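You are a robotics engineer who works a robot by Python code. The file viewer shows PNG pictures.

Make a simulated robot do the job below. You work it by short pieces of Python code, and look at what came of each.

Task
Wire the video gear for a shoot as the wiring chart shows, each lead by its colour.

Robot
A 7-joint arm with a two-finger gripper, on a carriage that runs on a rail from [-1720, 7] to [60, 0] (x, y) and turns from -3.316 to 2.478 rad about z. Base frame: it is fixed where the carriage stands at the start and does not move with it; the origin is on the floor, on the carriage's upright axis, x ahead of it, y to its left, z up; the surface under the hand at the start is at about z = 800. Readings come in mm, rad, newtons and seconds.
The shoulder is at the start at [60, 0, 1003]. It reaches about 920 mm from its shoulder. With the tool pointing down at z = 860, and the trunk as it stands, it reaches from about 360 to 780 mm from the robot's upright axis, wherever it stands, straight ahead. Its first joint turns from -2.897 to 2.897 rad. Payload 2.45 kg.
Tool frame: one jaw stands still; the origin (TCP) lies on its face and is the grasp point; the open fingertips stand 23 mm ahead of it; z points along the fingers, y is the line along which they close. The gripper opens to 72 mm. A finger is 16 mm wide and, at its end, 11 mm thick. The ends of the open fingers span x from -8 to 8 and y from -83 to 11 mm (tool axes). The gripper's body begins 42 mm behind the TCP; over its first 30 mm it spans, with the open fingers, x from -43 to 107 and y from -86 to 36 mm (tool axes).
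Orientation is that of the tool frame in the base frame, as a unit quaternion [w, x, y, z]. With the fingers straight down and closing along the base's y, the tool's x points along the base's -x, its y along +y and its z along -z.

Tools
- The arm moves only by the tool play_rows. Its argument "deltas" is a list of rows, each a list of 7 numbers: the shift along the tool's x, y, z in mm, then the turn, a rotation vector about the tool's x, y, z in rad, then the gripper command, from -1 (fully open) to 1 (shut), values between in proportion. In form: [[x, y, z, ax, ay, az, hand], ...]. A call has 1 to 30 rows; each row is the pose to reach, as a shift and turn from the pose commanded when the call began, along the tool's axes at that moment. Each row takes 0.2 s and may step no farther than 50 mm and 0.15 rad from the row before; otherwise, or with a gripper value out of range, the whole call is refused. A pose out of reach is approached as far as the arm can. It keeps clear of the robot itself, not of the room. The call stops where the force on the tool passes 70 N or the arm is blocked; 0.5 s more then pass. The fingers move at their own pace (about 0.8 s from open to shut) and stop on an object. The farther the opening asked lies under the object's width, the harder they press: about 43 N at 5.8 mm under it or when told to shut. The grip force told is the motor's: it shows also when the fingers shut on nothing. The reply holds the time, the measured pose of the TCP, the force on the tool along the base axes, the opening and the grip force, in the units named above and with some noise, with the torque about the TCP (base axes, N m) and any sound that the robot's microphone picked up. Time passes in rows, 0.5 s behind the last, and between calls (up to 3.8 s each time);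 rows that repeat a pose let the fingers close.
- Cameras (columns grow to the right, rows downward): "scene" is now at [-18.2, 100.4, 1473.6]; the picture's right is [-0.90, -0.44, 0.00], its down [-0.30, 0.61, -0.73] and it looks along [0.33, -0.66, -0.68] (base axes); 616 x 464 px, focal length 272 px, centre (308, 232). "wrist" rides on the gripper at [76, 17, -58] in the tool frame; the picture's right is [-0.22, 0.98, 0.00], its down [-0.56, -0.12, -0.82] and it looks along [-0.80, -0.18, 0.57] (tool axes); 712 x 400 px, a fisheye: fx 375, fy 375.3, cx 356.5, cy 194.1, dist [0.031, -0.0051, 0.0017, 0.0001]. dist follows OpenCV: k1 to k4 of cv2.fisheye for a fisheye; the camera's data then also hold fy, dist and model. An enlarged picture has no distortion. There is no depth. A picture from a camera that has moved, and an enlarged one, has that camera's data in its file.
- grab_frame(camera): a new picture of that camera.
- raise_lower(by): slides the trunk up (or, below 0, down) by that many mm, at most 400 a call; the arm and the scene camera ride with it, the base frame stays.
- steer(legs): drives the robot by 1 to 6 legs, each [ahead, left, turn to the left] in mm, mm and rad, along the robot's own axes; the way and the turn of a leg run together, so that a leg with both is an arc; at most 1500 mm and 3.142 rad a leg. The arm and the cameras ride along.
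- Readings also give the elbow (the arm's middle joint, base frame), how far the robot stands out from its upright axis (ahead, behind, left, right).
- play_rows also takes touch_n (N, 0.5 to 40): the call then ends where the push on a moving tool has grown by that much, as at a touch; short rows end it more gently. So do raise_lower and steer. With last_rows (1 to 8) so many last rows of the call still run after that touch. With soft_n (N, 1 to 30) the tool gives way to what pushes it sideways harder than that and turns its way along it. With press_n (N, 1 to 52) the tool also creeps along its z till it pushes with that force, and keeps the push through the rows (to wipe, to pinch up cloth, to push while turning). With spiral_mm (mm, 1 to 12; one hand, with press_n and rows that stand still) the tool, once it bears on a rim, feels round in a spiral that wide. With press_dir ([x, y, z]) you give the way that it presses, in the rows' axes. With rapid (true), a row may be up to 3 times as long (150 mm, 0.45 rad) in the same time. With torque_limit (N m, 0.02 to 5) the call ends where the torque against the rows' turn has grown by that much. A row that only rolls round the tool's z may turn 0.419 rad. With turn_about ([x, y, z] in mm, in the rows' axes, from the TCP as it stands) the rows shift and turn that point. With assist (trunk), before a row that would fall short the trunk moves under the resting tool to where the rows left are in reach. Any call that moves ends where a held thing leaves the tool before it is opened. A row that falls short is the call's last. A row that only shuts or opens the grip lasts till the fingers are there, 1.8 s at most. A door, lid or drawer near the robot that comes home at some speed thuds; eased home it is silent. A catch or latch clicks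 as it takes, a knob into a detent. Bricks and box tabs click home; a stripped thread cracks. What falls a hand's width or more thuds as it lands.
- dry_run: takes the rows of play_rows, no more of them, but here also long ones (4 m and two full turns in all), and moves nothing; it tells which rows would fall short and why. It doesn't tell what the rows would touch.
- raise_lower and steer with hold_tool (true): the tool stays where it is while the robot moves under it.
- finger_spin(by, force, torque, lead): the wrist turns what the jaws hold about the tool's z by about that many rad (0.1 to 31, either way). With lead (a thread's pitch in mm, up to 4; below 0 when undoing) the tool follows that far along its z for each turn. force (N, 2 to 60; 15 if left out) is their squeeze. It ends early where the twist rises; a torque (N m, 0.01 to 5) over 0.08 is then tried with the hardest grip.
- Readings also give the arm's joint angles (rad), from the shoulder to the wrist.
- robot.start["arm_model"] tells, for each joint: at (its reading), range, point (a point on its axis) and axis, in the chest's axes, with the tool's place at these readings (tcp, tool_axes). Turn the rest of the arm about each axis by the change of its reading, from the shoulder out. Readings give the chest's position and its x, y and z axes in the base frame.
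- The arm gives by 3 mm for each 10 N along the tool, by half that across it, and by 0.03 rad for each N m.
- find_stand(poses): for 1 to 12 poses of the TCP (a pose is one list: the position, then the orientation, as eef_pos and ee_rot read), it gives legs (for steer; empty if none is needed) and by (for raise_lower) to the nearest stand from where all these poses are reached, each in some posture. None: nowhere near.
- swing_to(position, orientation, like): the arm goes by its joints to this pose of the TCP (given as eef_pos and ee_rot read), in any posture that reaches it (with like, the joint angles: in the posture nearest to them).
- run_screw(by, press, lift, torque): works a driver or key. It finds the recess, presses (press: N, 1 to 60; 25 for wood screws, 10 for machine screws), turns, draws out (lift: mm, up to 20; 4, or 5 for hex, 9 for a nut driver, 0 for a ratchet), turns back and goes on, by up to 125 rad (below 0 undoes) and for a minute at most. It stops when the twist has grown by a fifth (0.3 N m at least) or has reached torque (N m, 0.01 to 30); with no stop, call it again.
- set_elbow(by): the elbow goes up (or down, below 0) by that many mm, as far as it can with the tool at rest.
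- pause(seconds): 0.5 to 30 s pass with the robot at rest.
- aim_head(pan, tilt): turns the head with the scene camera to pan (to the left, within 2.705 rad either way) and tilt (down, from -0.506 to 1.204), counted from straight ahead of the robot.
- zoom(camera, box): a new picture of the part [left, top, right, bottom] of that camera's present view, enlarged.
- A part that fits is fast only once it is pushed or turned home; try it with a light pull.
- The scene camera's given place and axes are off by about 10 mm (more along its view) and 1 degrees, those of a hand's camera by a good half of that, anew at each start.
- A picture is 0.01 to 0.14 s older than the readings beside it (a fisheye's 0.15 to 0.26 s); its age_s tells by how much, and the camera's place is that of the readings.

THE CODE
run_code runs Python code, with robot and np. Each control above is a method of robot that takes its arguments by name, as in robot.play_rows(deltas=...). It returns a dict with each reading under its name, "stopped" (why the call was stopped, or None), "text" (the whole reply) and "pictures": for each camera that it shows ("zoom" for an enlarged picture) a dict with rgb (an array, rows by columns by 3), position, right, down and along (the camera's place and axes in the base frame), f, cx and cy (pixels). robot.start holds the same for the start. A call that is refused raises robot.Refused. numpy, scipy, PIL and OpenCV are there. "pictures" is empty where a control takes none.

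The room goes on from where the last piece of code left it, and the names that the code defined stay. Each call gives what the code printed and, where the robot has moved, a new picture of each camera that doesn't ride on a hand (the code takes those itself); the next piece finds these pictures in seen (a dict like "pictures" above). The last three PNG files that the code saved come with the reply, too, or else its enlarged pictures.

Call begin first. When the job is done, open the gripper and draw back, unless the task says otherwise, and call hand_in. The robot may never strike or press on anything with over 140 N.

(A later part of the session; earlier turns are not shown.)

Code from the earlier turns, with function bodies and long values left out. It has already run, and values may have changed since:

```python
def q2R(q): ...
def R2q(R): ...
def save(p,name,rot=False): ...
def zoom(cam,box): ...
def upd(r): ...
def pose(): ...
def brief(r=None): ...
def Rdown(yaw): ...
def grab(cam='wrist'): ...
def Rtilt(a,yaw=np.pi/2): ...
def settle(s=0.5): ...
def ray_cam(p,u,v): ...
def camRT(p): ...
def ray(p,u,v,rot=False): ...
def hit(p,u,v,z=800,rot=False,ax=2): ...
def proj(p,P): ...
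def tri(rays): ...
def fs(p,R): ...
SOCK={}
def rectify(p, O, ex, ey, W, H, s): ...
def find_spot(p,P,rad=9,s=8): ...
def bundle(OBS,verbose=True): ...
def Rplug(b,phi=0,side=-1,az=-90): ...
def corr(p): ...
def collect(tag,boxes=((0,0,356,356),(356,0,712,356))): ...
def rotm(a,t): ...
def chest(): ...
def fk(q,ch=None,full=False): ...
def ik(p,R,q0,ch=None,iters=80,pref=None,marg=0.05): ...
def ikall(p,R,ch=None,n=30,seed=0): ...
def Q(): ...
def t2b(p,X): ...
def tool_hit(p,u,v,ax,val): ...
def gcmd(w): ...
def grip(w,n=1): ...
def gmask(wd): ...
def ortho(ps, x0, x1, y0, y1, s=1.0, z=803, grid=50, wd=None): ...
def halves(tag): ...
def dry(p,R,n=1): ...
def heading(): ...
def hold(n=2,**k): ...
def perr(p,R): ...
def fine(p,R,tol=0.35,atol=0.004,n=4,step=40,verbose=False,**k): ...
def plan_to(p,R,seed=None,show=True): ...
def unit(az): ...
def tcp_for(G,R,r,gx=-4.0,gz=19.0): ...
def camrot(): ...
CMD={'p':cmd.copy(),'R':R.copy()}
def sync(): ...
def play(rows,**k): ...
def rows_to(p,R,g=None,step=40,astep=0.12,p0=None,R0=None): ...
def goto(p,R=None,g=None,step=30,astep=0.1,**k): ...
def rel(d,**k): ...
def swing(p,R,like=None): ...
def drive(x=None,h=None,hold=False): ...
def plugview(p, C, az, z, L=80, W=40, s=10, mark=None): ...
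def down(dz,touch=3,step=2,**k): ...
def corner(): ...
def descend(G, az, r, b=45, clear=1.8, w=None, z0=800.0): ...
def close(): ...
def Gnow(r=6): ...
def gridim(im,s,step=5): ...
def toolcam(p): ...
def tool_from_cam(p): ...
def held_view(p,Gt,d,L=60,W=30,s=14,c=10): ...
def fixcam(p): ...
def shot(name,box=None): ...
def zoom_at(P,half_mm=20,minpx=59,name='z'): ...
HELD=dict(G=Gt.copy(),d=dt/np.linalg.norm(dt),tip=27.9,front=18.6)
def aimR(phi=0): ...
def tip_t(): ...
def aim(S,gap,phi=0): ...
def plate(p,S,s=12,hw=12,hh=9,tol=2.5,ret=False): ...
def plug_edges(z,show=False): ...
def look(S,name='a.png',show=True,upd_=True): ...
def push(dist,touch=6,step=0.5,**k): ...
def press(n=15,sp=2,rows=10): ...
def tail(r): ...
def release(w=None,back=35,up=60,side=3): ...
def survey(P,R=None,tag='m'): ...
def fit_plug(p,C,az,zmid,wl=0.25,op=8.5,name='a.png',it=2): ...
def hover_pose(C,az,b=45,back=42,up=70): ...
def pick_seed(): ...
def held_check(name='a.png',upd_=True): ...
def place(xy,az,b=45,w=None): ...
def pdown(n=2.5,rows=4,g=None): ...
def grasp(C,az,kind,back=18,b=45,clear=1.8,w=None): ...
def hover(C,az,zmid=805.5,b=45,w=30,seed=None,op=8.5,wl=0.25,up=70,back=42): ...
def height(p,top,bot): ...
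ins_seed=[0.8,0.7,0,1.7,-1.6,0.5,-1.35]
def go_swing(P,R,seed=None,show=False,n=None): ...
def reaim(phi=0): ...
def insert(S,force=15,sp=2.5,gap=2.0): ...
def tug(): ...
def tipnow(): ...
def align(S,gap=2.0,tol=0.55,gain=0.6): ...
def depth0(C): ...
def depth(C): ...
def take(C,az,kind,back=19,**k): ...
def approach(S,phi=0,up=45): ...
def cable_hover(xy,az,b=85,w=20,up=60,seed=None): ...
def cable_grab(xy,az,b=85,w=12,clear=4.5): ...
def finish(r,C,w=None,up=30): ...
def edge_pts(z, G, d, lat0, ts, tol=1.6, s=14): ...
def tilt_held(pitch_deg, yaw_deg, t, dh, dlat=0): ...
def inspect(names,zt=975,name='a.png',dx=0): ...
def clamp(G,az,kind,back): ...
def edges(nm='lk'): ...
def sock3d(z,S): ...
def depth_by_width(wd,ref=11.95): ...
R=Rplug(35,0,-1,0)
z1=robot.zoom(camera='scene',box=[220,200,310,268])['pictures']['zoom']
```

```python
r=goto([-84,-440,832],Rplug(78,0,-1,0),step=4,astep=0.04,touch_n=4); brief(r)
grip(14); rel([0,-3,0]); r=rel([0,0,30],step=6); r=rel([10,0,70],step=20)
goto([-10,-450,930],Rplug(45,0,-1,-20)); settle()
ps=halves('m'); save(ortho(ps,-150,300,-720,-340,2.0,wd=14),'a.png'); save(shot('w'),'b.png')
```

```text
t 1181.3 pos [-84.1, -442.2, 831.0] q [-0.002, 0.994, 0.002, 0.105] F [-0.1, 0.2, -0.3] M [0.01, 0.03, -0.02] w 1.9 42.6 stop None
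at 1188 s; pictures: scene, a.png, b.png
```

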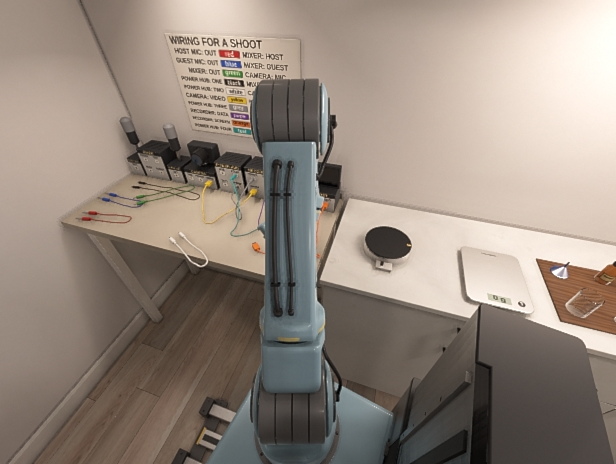

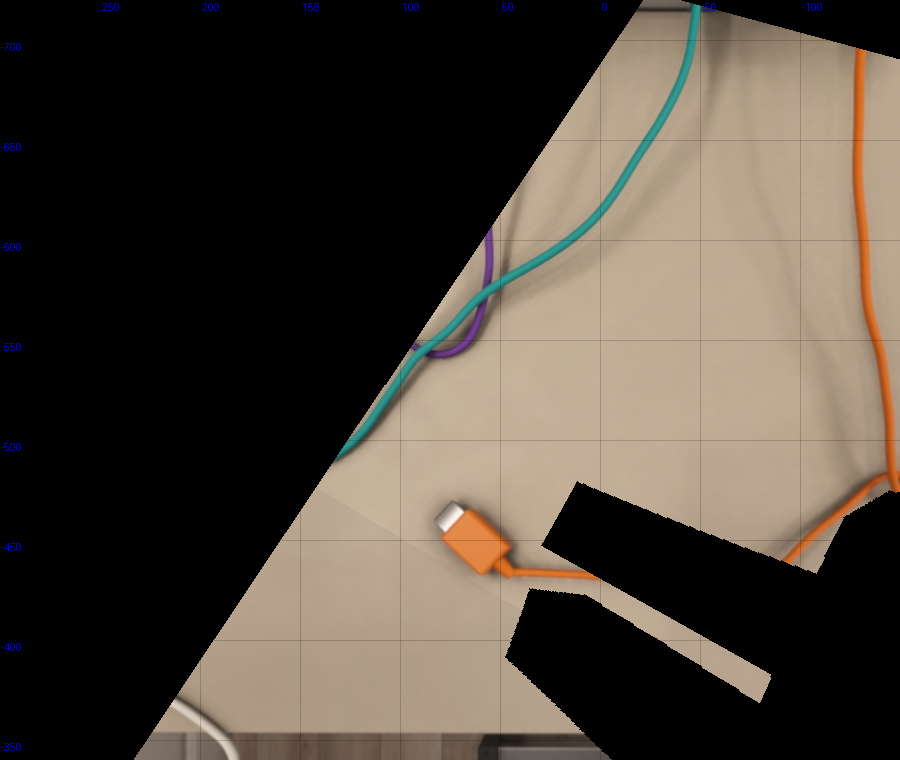

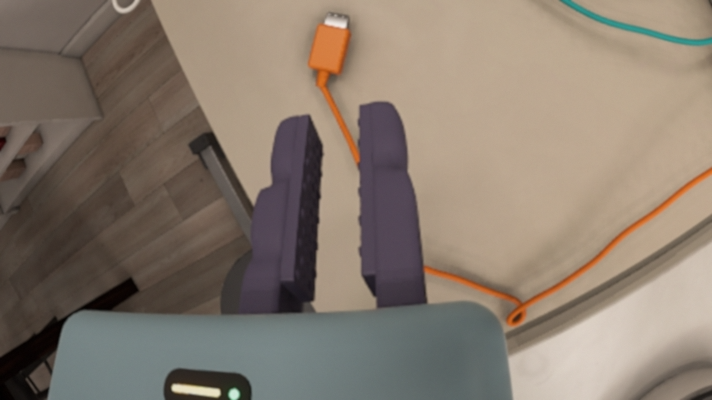

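```python
C,az=hover([61,-448.5],-44,w=34,op=11,seed=Q())
```

```text
q [ 0.82  0.42 -0.12  2.33 -0.52 -0.53 -2.61]
plug centre [  62.32 -447.86  805.5 ] az -43.6 width 20.9 length 29.7
at 1193 s; pictures: scene, a.png
```

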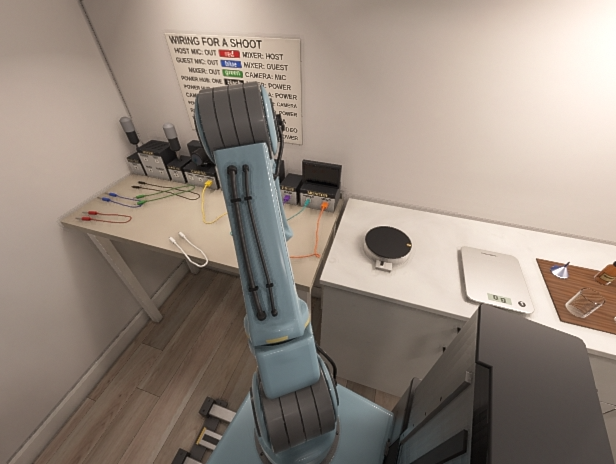

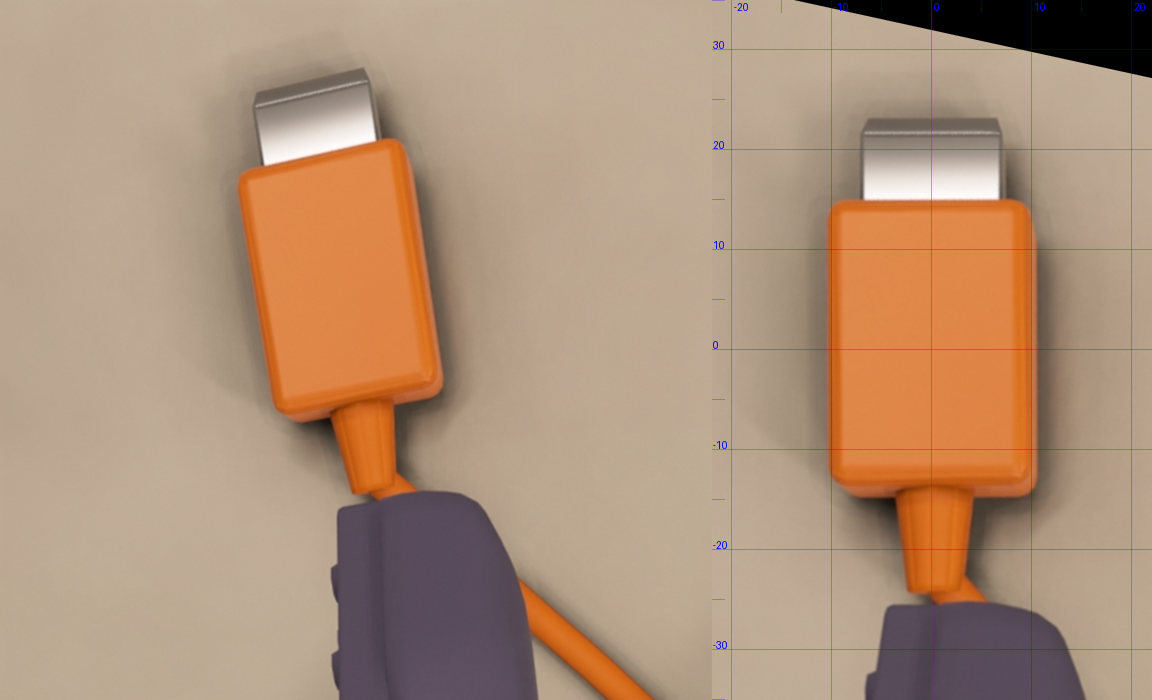

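```python
z=take(C,az,'hdmi'); edges('h'); print(HELD)
```

```text
err at 15 up [-0.38  0.12 -0.32]
stopped in row 15: the force on the tool changed by as much as was asked; the commanded pose now lies on the row's line, as far along as the tool got corner [  50.59 -453.77  799.9 ] aim [  50.76 -452.74  800.  ] F [0.2, 0.3, 0.7]
pressed [  50.52 -453.84  799.84] [0.4, 0.1, 3.2] [-0.17, 0.44, 2.28]
t 1201.9 pos [42.8, -446.5, 821.8] q [0.14, 0.858, -0.342, 0.358] F [-0.1, 0.1, 2.0] M [-0.04, 0.0, 0.01] w 18.7 42.6 stop None
corner [  50.63 -453.76  799.92]
held [-3.82 -9.85 18.06] [0.7  0.   0.71]
plug lat -0.17 width 21.63 front 0.11 w 18.7 F [0.3, -0.3, -0.9]
h L [-10.83 -10.81 -10.81 -10.8  -11.01] slope 0.023 R [10.73 10.82 10.82] slope -0.028
{'G': array([ -4.03, -10.02,  17.86]), 'd': array([0.7 , 0.  , 0.71]), 'front': 19, 'tip': 28.0, 'r': 10.85, 'kind': 'hdmi', 'rows': (3.0, 5.0)}
at 1206 s; pictures: scene, h.png
```

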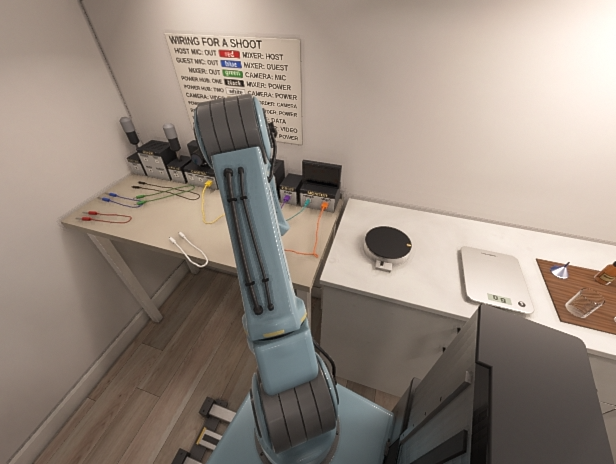

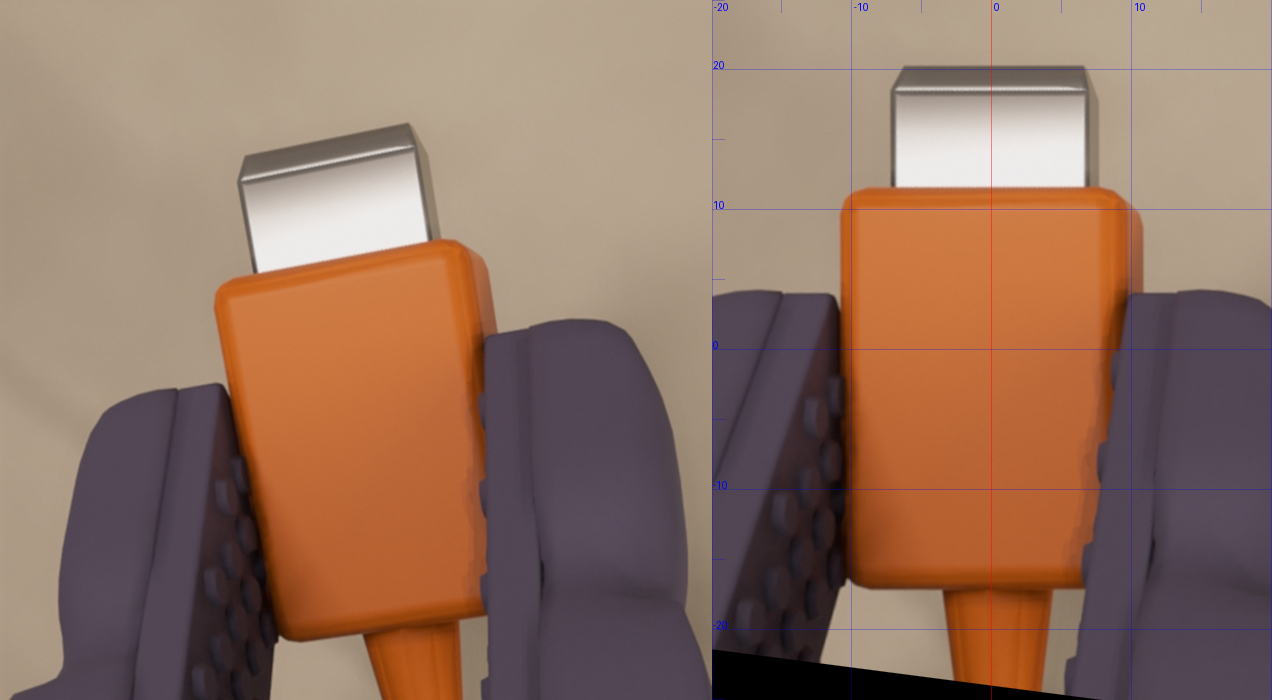

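```python
goto([45,-470,935],step=15,touch_n=4)
q=plan_to(np.array([100,-560,950.]),Rplug(45),ins_seed)
go_swing(np.array([100,-560,950.]),Rplug(45),ins_seed); brief()
S=SOCK['rec_scr']; e,C=approach(S); edges()
```

```text
q0 [ 0.85  0.52 -0.1   2.14 -0.69 -0.46 -2.48] q [ 0.75  0.7   0.04  1.68 -1.53  0.57 -1.42] 0.01 0.0
    [  45.92 -469.62  933.66] [ 0.52 -0.48 -0.71] [ 0.51 -0.49  0.71]
    [  56.51 -478.58  924.53] [ 0.44 -0.47 -0.77] [ 0.49 -0.59  0.64]
    [  65.21 -490.56  919.46] [ 0.35 -0.47 -0.81] [ 0.44 -0.68  0.59]
    [  73.07 -505.49  919.12] [ 0.26 -0.5  -0.82] [ 0.36 -0.74  0.57]
    [  81.04 -522.76  923.98] [ 0.17 -0.56 -0.81] [ 0.26 -0.77  0.58]
    [  89.88 -541.37  934.3 ] [ 0.08 -0.63 -0.77] [ 0.14 -0.76  0.63]
    [ 100. -560.  950.] [ 0.   -0.71 -0.71] [ 0.   -0.71  0.71]
q [ 0.72  0.7  -0.01  1.67 -1.5   0.55 -1.42]
t 1212.8 pos [100.8, -560.1, 949.3] q [-0.272, -0.652, 0.654, -0.271] F [-0.7, -0.1, 0.7] M [-0.03, 0.0, 0.0] w 18.7 42.4 stop None
[ 0.85  0.96  0.08  1.24 -1.3   0.59 -1.8 ]
plug lat 0.01 width 21.64 front -0.01 | socket-S [-0.12 -0.63 -0.5 ] [23.79 17.88  0.28] | tip-socket [-1.49 10.63  1.65] axis [  -0.33 -100.     -0.11] F [-0.8, 0.0, 0.0]
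lk L [-10.85 -10.82 -10.81 -10.79 -10.64] slope -0.030 R [10.79 10.82 10.83] slope -0.013
at 1220 s; pictures: scene, a.png
```

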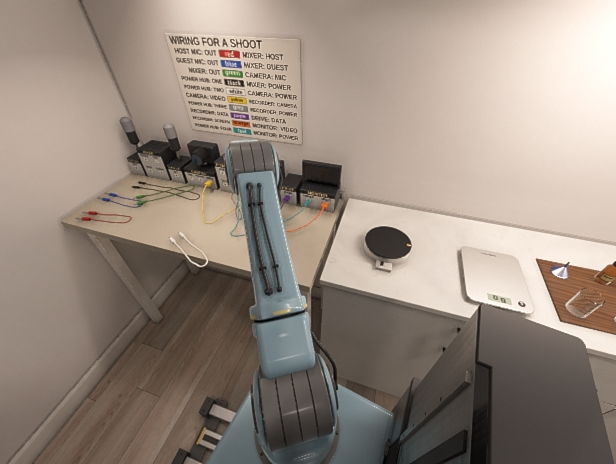

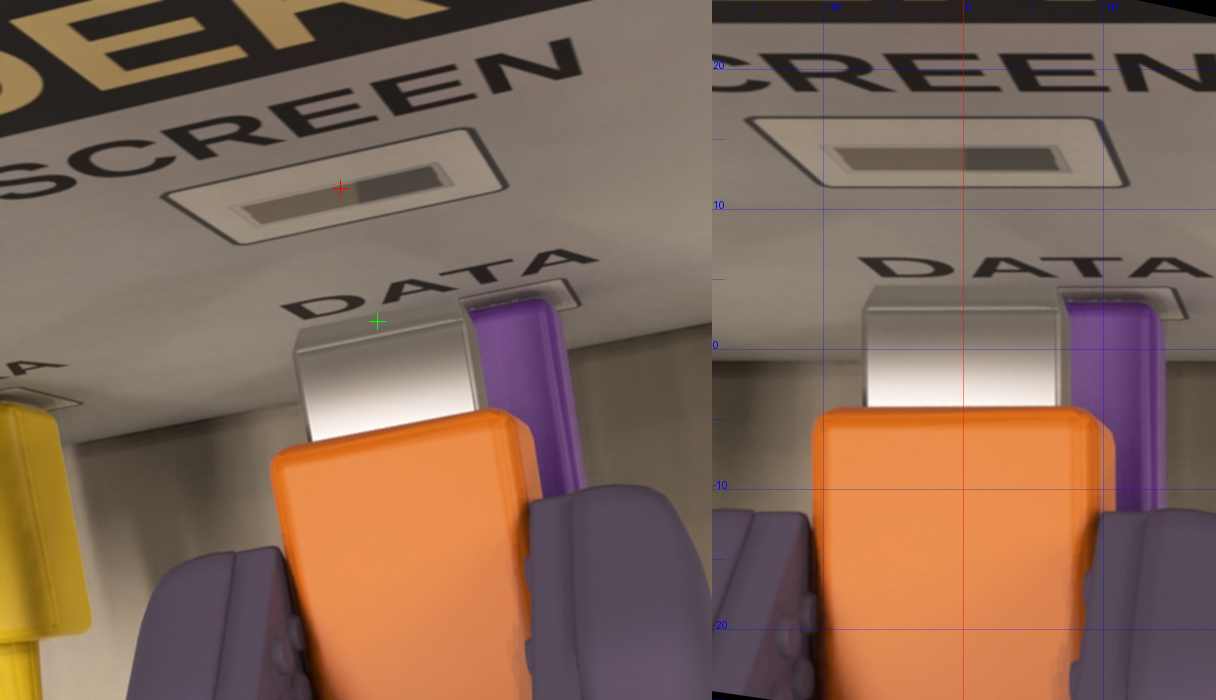

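```python
r,C=insert(S); ok=finish(r,C,29)
```

```text
plug lat 0.01 width 21.64 front 0.41 | socket-S [-0.08 -0.65 -0.48] [23.79 17.88  0.28] | tip-socket [-1.48 10.64  1.68] axis [  -0.33 -100.     -0.11] F [0.8, 0.3, 0.1]
plug lat -0.00 width 21.65 front 0.36 | socket-S [ 0.3  -0.94 -0.57] [23.79 17.87  0.27] | tip-socket [-0.76  8.63 -0.13] axis [  -0.26 -100.     -0.1 ] F [-0.6, 0.1, -0.6]
   e [ 0.28  8.6  -0.2 ]
   e [ 0.39  4.43 -0.21]
   e [0.97 0.06 1.04]
   e [0.8  0.05 0.71]
   e [0.05 2.25 0.77]
   e [0.   2.28 0.72]
   e [0.62 1.97 0.99]
before [0.62 1.97 0.99]
touched [ 0.5  -1.72  1.92] ['ft_force: [0.2, 2.2, 1.8]', 'moment: [-0.06, -0.01, -0.03]', 'gripper_width: 18.7', 'gripper_force: 43.1', "stopped in row 10: the force on the tool changed by as much as was asked; the commanded pose now lies on the row's line, as far along as the tool got"]
['ft_force: [-0.7, 3.4, 2.0]', 'mean force: [-0.69, 8.25, 1.61]', 'moment: [-0.03, -0.02, -0.02]', 'gripper_width: 18.7', 'gripper_force: 43.3', 'the tool went since the first touch: [-0.1, -7.0, 1.1]', 'heard: snap', 'stopped in row 10: it sank and bears again, or is held from two sides; the commanded pose is now the measured one']
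depth [ 1.52 -8.47  0.9 ]
pull -3.1 N, gave 0.00 mm
seated True
t 1242.9 pos [113.7, -672.3, 971.9] q [0.261, 0.659, -0.656, 0.262] F [-0.4, -0.1, 0.1] M [-0.01, 0.0, -0.02] w 28.8 0.0 stop None
at 1245 s; pictures: scene, a.png
```

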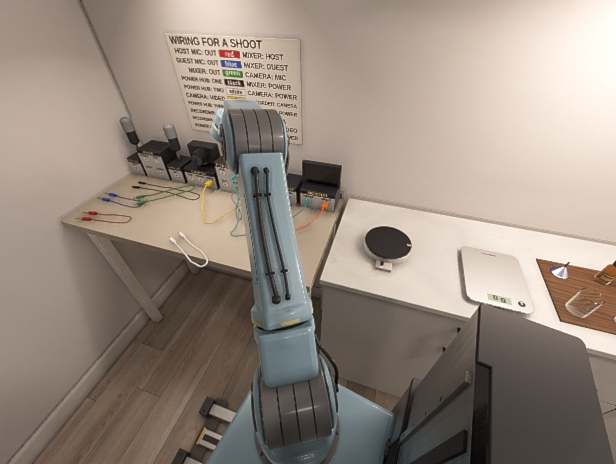

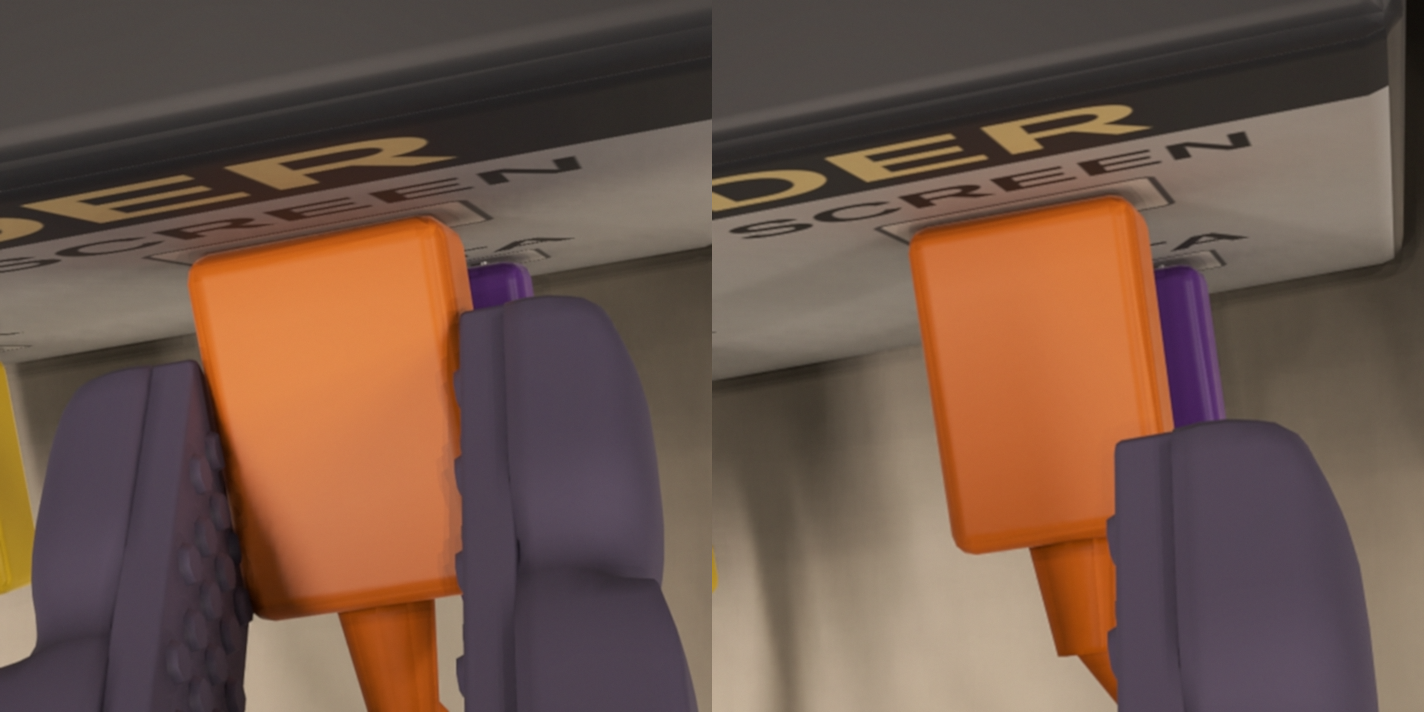

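```python
ps=survey([40,-560,1020]); save(ortho(ps,-170,330,-740,-340,2.0),'a.png')
goto([150,-480,1030]); 
drive(x=55); 
print(pose()[0],Q())
```

```text
carriage [ 57.   -0.2 998.3] -0.1658555769664448
[ 505.4 -482.7 1028.9] [ 0.53  0.54 -0.01  1.76 -1.56  0.75 -1.39]
at 1251 s; pictures: scene, a.png
```

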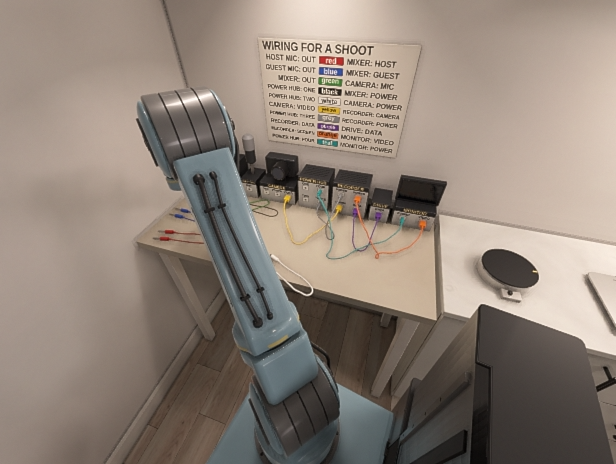

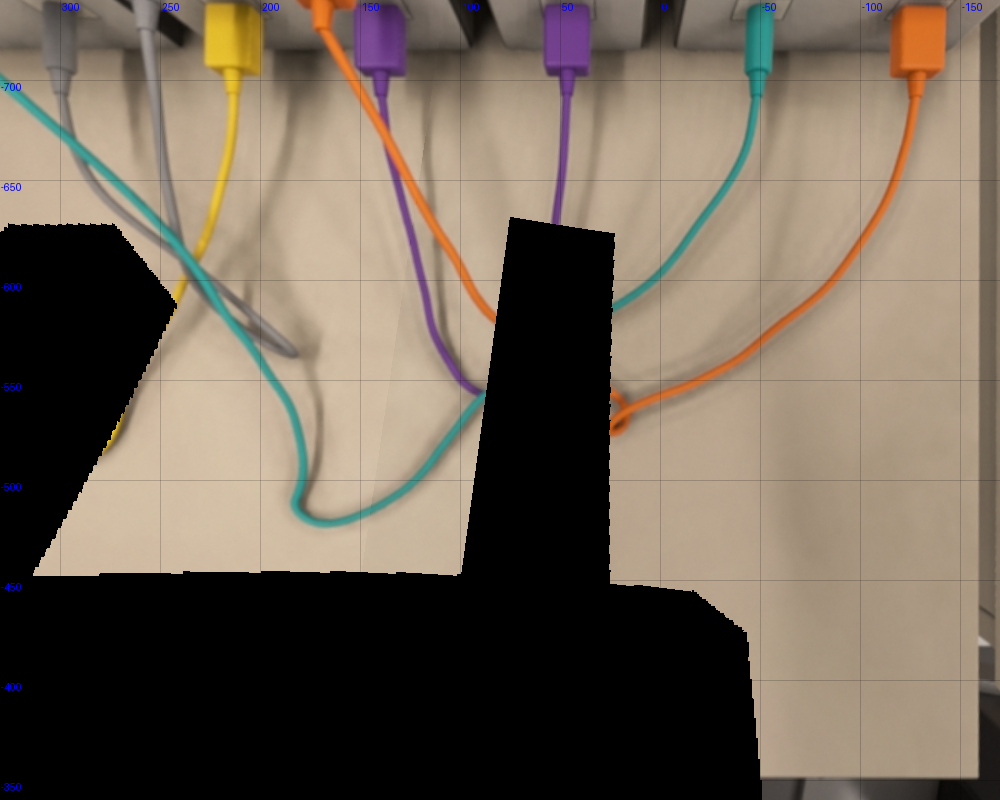

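```python
pa=survey([400,-560,1020]); pb=survey([560,-540,1020]); pc=survey([560,-400,1020],tag='n');pd=survey([380,-400,1020],tag='n')
save(ortho(pa+pb+pc+pd,150,840,-740,-300,1.8),'a.png')
z1=robot.zoom(camera='scene',box=[130,130,450,300])['pictures']['zoom']; save(z1,'b.png')
```

```text
at 1260 s; pictures: scene, a.png, b.png
```

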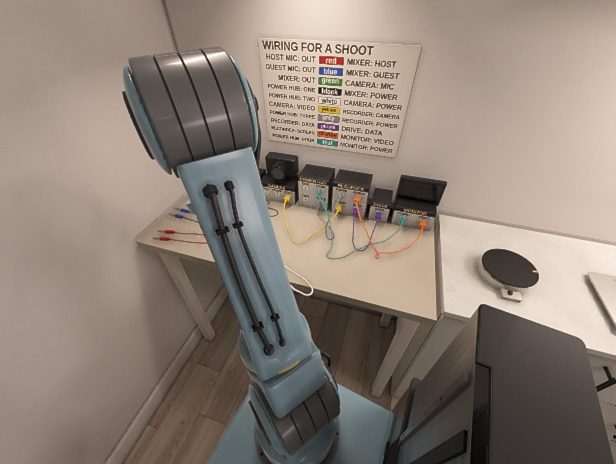

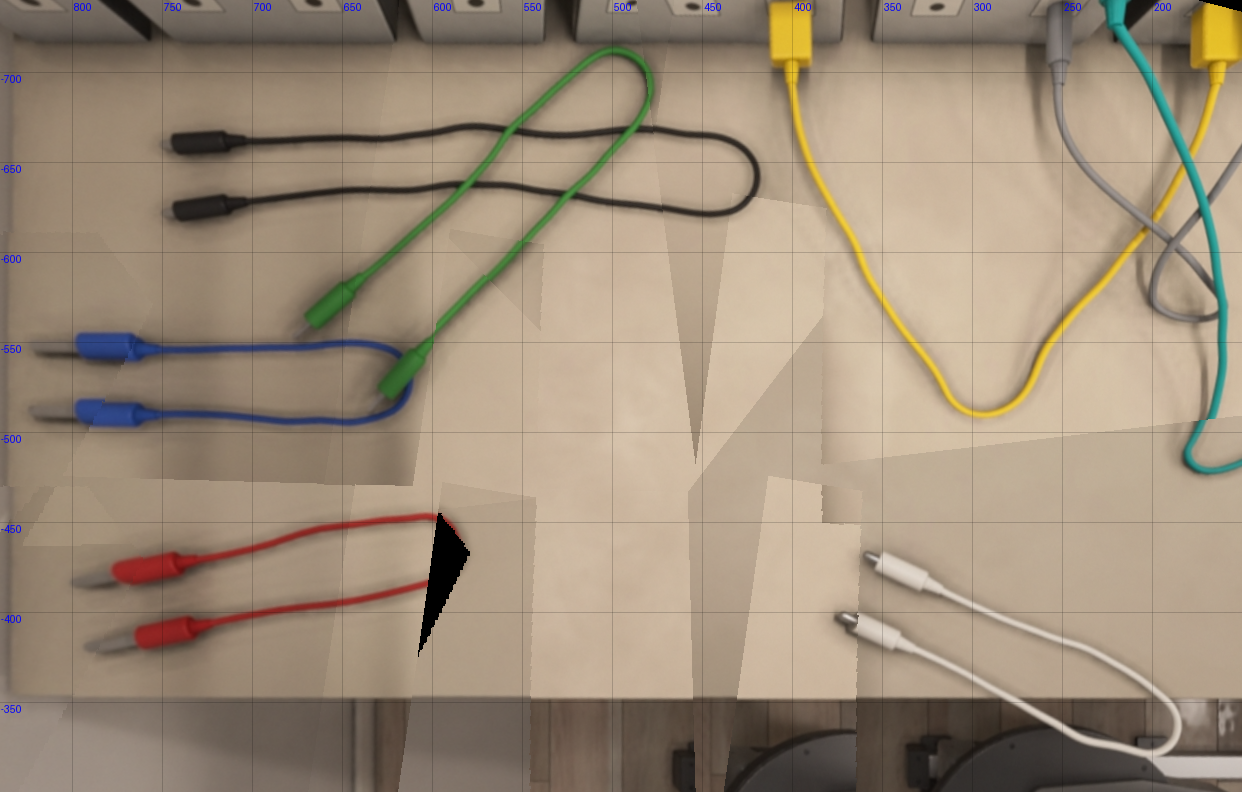

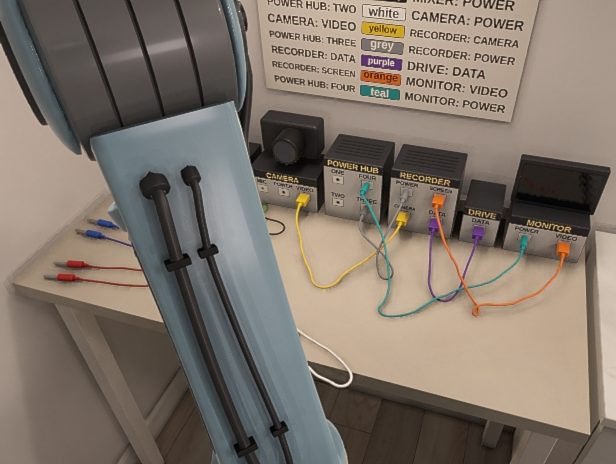

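```python
drive(h=-0.78,hold=True); print(chest(),Q(),pose()[0])
xy=[520,-636]
for b in (85,90):
    R=Rplug(b,0,-1,47)
    for xy in ([507,-650],[540,-615]):
        T=np.array([xy[0],xy[1],800.])+R[:,1]*4-R@np.array([0,0,23])
        qs=ikall(T,R,n=12); print(b,xy,len(qs),qs[:2])
```

```text
carriage [  55.9   -0.5 1000. ] -0.7875195009026992
(array([  55.8,   -0.6, 1000. ]), array([[ 0.71,  0.71,  0.  ],
       [-0.71,  0.71,  0.  ],
       [ 0.  ,  0.  ,  1.  ]])) [ 0.06  0.27  0.21  2.29 -1.9   0.86 -1.01] [ 375.4 -403.6 1019.6]
85 [507, -650] 0 []
85 [540, -615] 9 [array([ 0.02,  1.43, -0.76,  0.43,  0.32,  1.72,  0.68]), array([ 0.15,  1.37, -0.01,  0.43, -2.56, -1.62, -1.3 ])]
90 [507, -650] 0 []
90 [540, -615] 9 [array([-0.03,  1.41, -0.79,  0.5 ,  0.3 ,  1.65,  0.71]), array([ 0.1 ,  1.34, -0.1 ,  0.5 , -2.59, -1.55, -1.3 ])]
at 1266 s; pictures: scene
```

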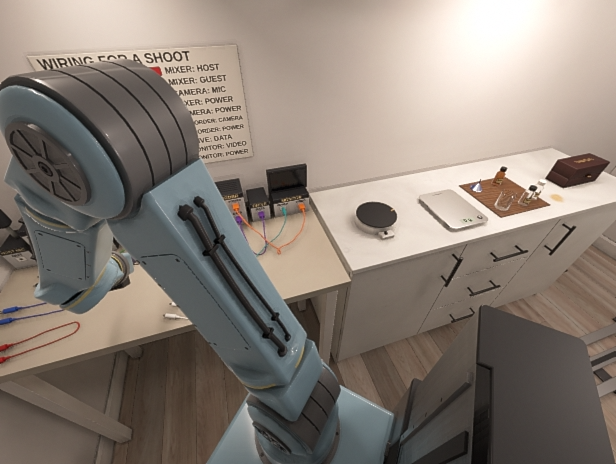

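```python
upd(robot.aim_head(pan=-0.15,tilt=0.75))
def cpose(xy,az,b=88,phi=0,clear=4.5,z=800.):
    R=Rplug(b,phi,-1,az); return np.array([xy[0],xy[1],z])+R[:,1]*clear-R@np.array([0,0,23]),R
T,R=cpose([507,-650],47,88,-9)
for q in ikall(T,R,n=20): print(q)
print(Q())
```

```text
[-0.03  1.33 -0.81  0.76  0.56  1.38  0.58]
[ 0.16  1.23 -0.15  0.76 -2.57 -1.19 -1.6 ]
[ 0.39  1.28  0.56  0.76 -0.87  1.24  1.19]
[ 0.45  1.33  0.8   0.76 -1.15  1.31  1.25]
[ 0.16  1.23 -0.15  0.76 -2.56 -1.19 -1.6 ]
[-0.06  1.36 -0.92  0.76 -1.67 -1.42 -1.79]
[ 0.43  1.31  0.7   0.76  2.81 -1.28 -1.2 ]
[ 0.14  1.24 -0.22  0.76 -0.    1.2   0.85]
[ 0.22  1.23  0.04  0.76 -0.29  1.18  0.98]
[ 0.44  1.31  0.75  0.76 -1.09  1.3   1.24]
[ 0.46  1.34  0.84  0.76  2.69 -1.33 -1.14]
[ 0.43  1.31  0.7   0.76  2.81 -1.28 -1.2 ]
[ 0.    1.3  -0.66  0.76 -1.97 -1.32 -1.76]
[ 0.51  1.4   1.09  0.76  2.47 -1.43 -1.04]
[-0.01  1.3  -0.7   0.76  0.46  1.33  0.63]
[ 0.06  0.27  0.21  2.29 -1.9   0.86 -1.01]
at 1267 s; pictures: scene
```

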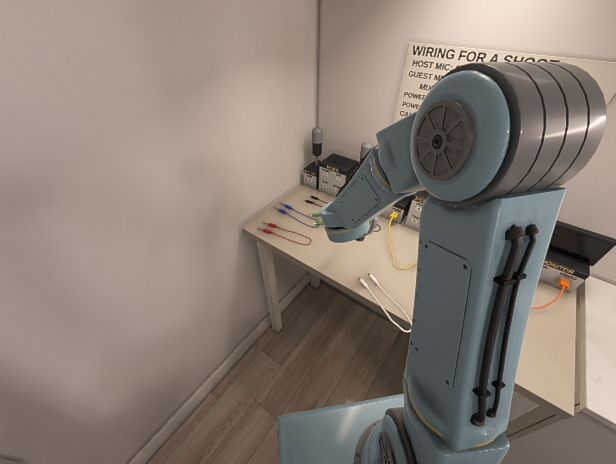

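```python
VS=[0.22,1.23,0.04,0.76,-0.29,1.18,0.98]
def chover(xy,az,b=88,phi=0,w=20,up=55,seed=None,z=802):
    T,R=cpose(xy,az,b,phi)
    grip(w); go_swing(T+[0,0,up+60],R,seed); goto(T+[0,0,up],R); settle()
    zz=zoom_at([xy[0],xy[1],z],40); save(np.hstack([zz['rgb'][:700],plugview(zz,xy,az,z,L=70,W=44)]),'a.png'); return R
def cgrab(xy,az,b=88,phi=0,w=12,clear=4.5):
    T,R=cpose(xy,az,b,phi,clear)
    grip(w); goto(T+[0,0,22],R,step=15); goto(T+[0,0,14],R,step=4)
    r=down(18,3,1.2); print(r['stopped'] and 'touch',corner()); r=pdown(2.0,3); print(corner()); close()
plan_to(T+[0,0,115],R,VS)
chover([507,-650],47,88,-9,seed=VS,z=805)
```

```text
q0 [ 0.06  0.27  0.21  2.29 -1.9   0.86 -1.01] q [ 0.21  1.12  0.02  0.65 -0.36  1.46  0.89] 0.01 0.0
    [ 375.35 -404.66 1020.49] [-0.01 -0.79 -0.62] [-0.   -0.62  0.79]
    [ 391.53 -469.38 1020.07] [-0.18 -0.74 -0.65] [-0.63 -0.42  0.65]
    [ 404.43 -521.99 1008.34] [-0.29 -0.62 -0.73] [-0.94  0.06  0.32]
    [ 420.72 -564.28  989.18] [-0.31 -0.47 -0.83] [-0.81  0.58 -0.02]
    [ 443.8  -599.06  967.72] [-0.24 -0.31 -0.92] [-0.34  0.91 -0.22]
    [ 473.54 -628.22  949.3 ] [-0.08 -0.18 -0.98] [ 0.24  0.95 -0.19]
    [ 507.07 -651.16  938.41] [ 0.14 -0.08 -0.99] [0.68 0.73 0.03]
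q [ 0.22  1.11  0.04  0.66 -0.37  1.45  0.9 ]
at 1275 s; pictures: scene, a.png
```

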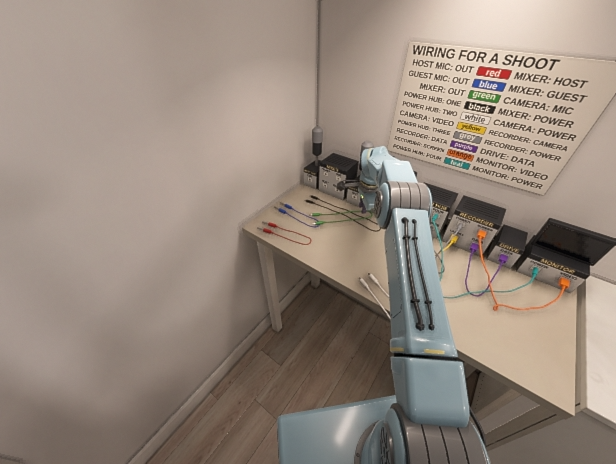

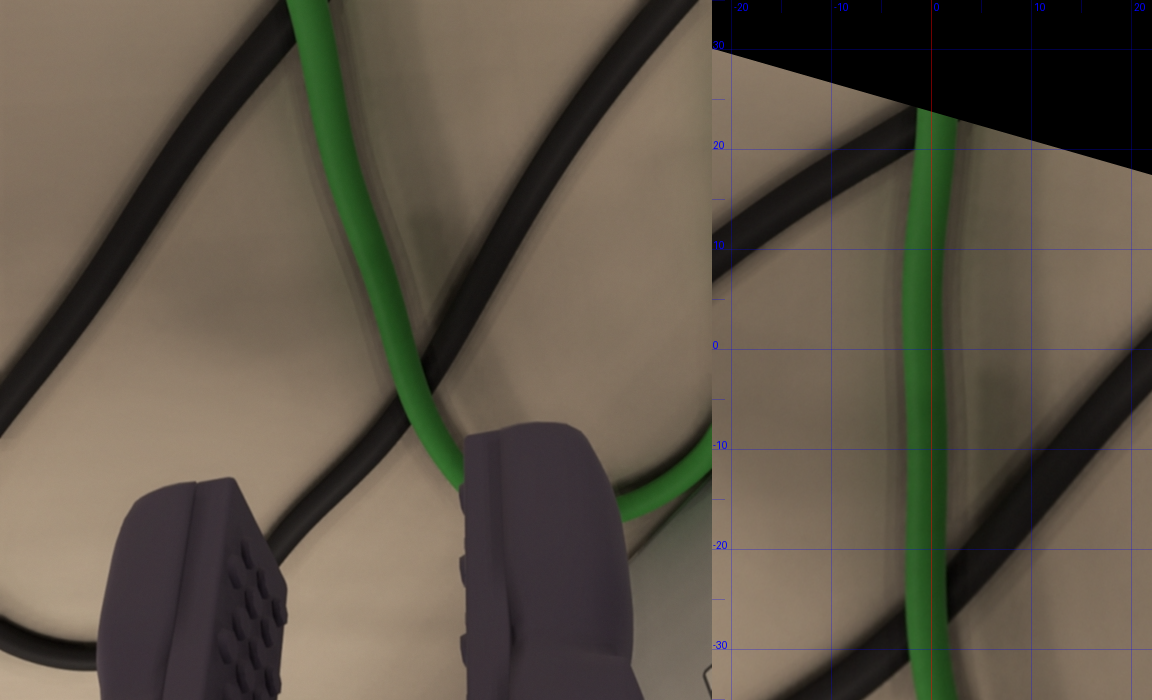

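```python
xy=np.array([507,-650.])+unit(47)[:2]*2+unit(137)[:2]*0.8
cgrab(xy,47,88,-9,w=10,clear=3.8)
r=rel([0,0,15],step=4,touch_n=4); r=rel([0,0,30],step=8,touch_n=4); brief(r)
settle(); save(shot('w'),'a.png')
```

```text
touch [ 504.46 -656.29  804.13]
[ 504.41 -656.21  804.04]
t 1282.3 pos [505.9, -648.3, 825.6] q [0.062, 0.913, 0.4, 0.047] F [-0.9, 1.2, 1.8] M [0.02, 0.04, -0.02] w 2.0 42.9 stop None
t 1285.1 pos [507.5, -648.0, 870.1] q [0.062, 0.913, 0.4, 0.047] F [0.1, -0.2, 0.7] M [0.0, 0.0, 0.03] w 2.0 43.2 stop None
at 1286 s; pictures: scene, a.png
```

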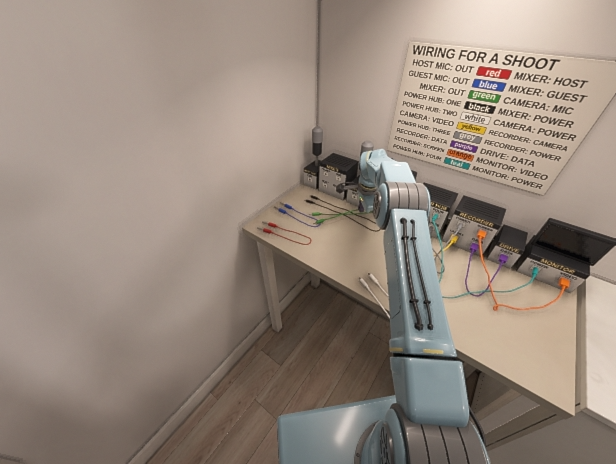

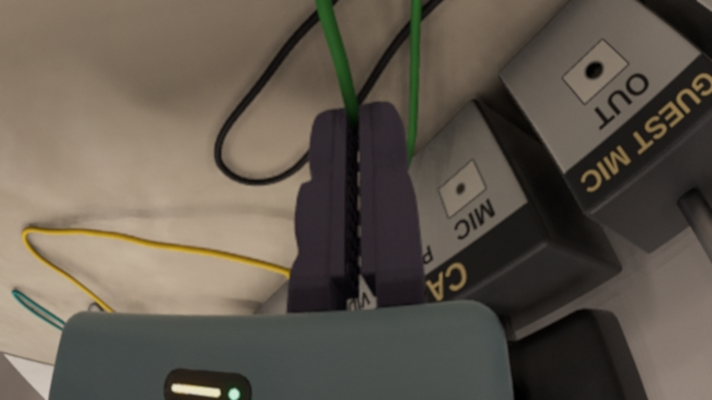

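```python
for (x,y,az) in [(470,-600,25),(445,-545,0),(440,-490,-22),(450,-440,-38)]:
    T,R=cpose([x,y],az,88,0,2,z=845); r=goto(T,R,step=10,astep=0.06,touch_n=4)
    if r['stopped']: break
settle(); print(Q())
z1=robot.zoom(camera='scene',box=[240,160,440,310])['pictures']['zoom']; save(z1,'a.png'); save(shot('w'),'b.png')
```

```text
[-0.18  0.74 -0.36  1.77  0.21  0.78  2.4 ]
at 1297 s; pictures: scene, a.png, b.png
```

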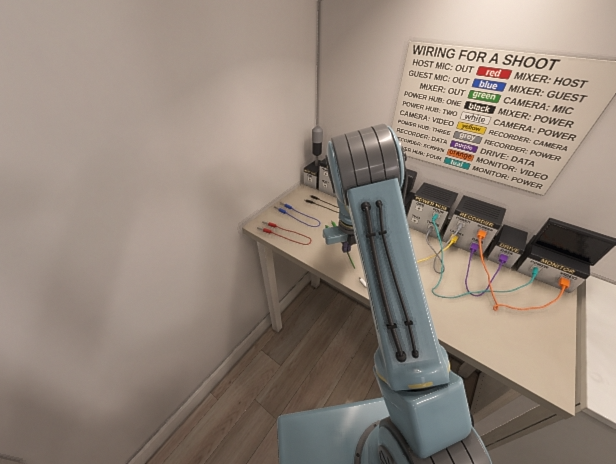

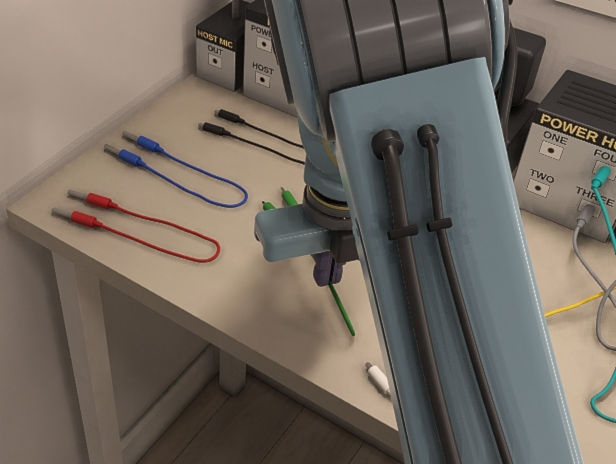

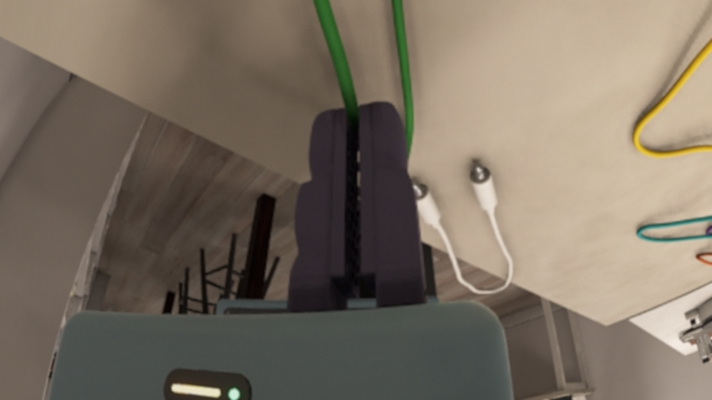

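```python
def cdrop(xy,az,b=88,z=806,w=14,up=80):
    T,R=cpose(xy,az,b,0,2,z=z); r=goto(T,R,step=6,touch_n=4)
    grip(w); goto(CMD['p']+R[:,1]*3,R); r=rel([0,0,25],step=6); r=rel([0,0,up],step=20)
cdrop([450,-440],-38)
go_swing(np.array([500,-540,1010.]),Rplug(40,0,-1,-60),[0.1,0.7,0,1.5,-1.5,0.3,-1.4],show=True)
pa=survey([500,-540,1010],Rplug(40,0,-1,-60)); pb=survey([520,-420,1010],Rplug(40,0,-1,-60),tag='n')
save(ortho(pa+pb,280,840,-740,-330,2),'a.png')
```

```text
q0 [-0.2   0.64 -0.41  1.72  0.09  0.95  2.4 ] q [ 0.06  0.54 -0.01  1.8  -2.02  0.18 -1.08] 0.01 0.0
    [ 446.94 -444.36  931.96] [ 0.03 -0.02 -1.  ] [ 0.79 -0.61  0.04]
    [ 419.33 -478.1   937.29] [-0.11 -0.22 -0.97] [ 0.96  0.22 -0.16]
    [ 410.9  -512.54  951.88] [-0.15 -0.42 -0.89] [ 0.35  0.82 -0.45]
    [ 420.82 -540.11  970.68] [-0.08 -0.59 -0.8 ] [-0.57  0.69 -0.45]
    [ 444.16 -554.94  988.9 ] [ 0.06 -0.7  -0.71] [-1.   -0.03 -0.05]
    [ 473.33 -554.45 1002.75] [ 0.23 -0.72 -0.66] [-0.57 -0.65  0.51]
    [ 499.99 -539.99 1010.01] [ 0.38 -0.66 -0.64] [ 0.32 -0.56  0.77]
q [ 0.06  0.55 -0.    1.8  -2.03  0.19 -1.08]
at 1315 s; pictures: scene, a.png
```

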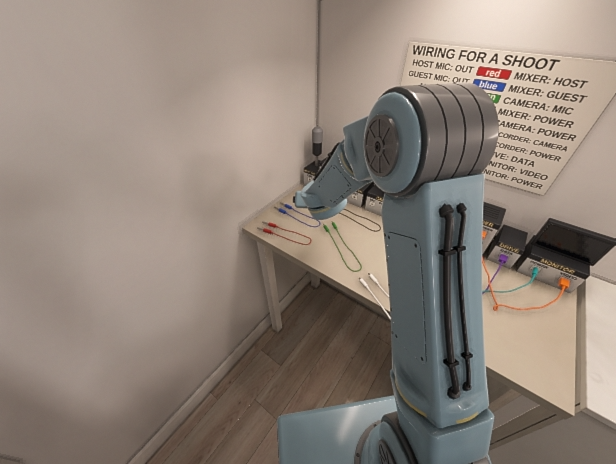

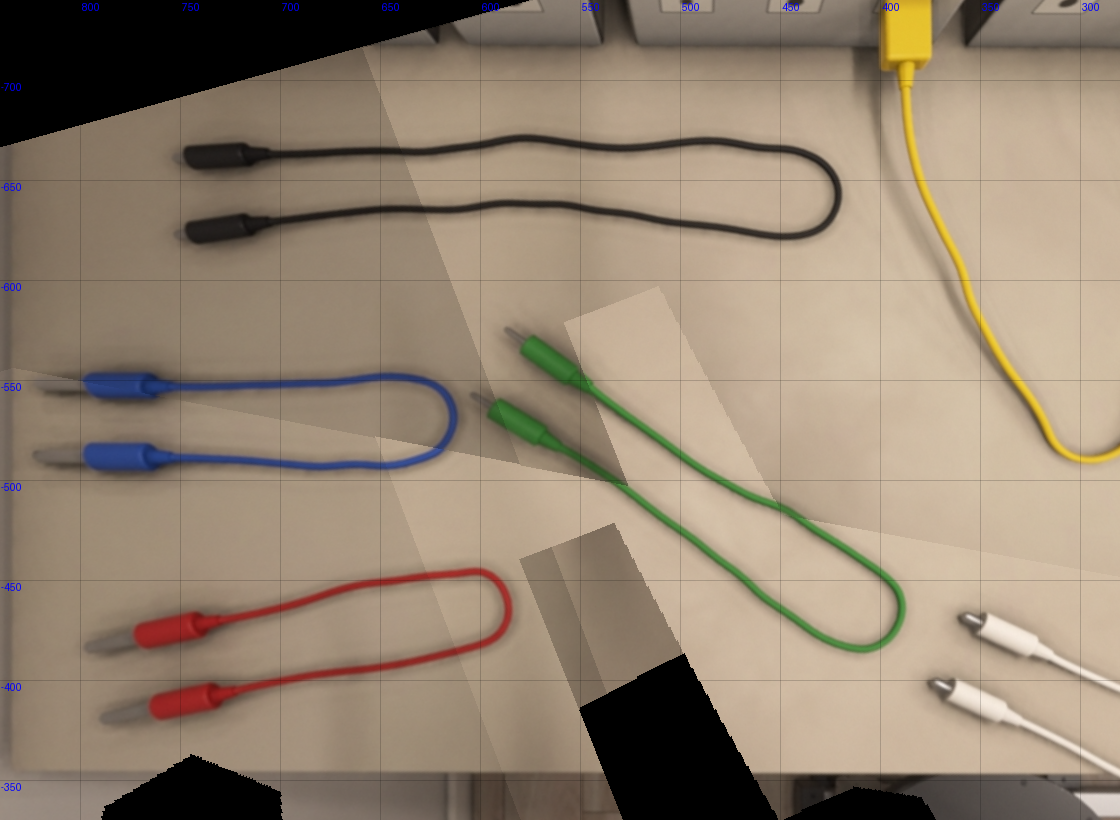

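```python
upd(robot.raise_lower(by=100,hold_tool=True)); settle(); sync(); print(chest()[0])
T,R=cpose([421,-643],90,88,0)
plan_to(T+[0,0,115],R,[0.1,1.1,0,1.0,0,1.1,0.1])
chover([421,-643],90,88,0,seed=[0.1,1.1,0,1.0,0,1.1,0.1],w=16)
```

```text
[  56.    -0.2 1095.9]
q0 [ 0.    0.62  0.21  2.09 -2.51  0.66 -0.7 ] q [ 0.22  1.14 -0.17  0.91 -0.19  1.34  0.03] 0.01 0.0
    [ 521.13 -421.18 1010.78] [ 0.38 -0.66 -0.64] [ 0.32 -0.56  0.76]
    [ 485.49 -511.11 1010.98] [ 0.1  -0.78 -0.61] [-0.25 -0.62  0.75]
    [ 437.98 -570.75 1001.75] [-0.19 -0.74 -0.64] [-0.73 -0.33  0.6 ]
    [ 398.93 -602.65  983.83] [-0.39 -0.57 -0.73] [-0.92  0.15  0.37]
    [ 382.49 -617.79  961.78] [-0.42 -0.33 -0.85] [-0.77  0.62  0.14]
    [ 392.96 -628.87  943.46] [-0.27 -0.11 -0.95] [-0.41  0.91  0.01]
    [ 425.5  -643.8   937.99] [ 0.    0.03 -1.  ] [0.   1.   0.03]
q [ 0.24  1.14 -0.13  0.91 -0.22  1.33  0.04]
at 1327 s; pictures: scene, a.png
```

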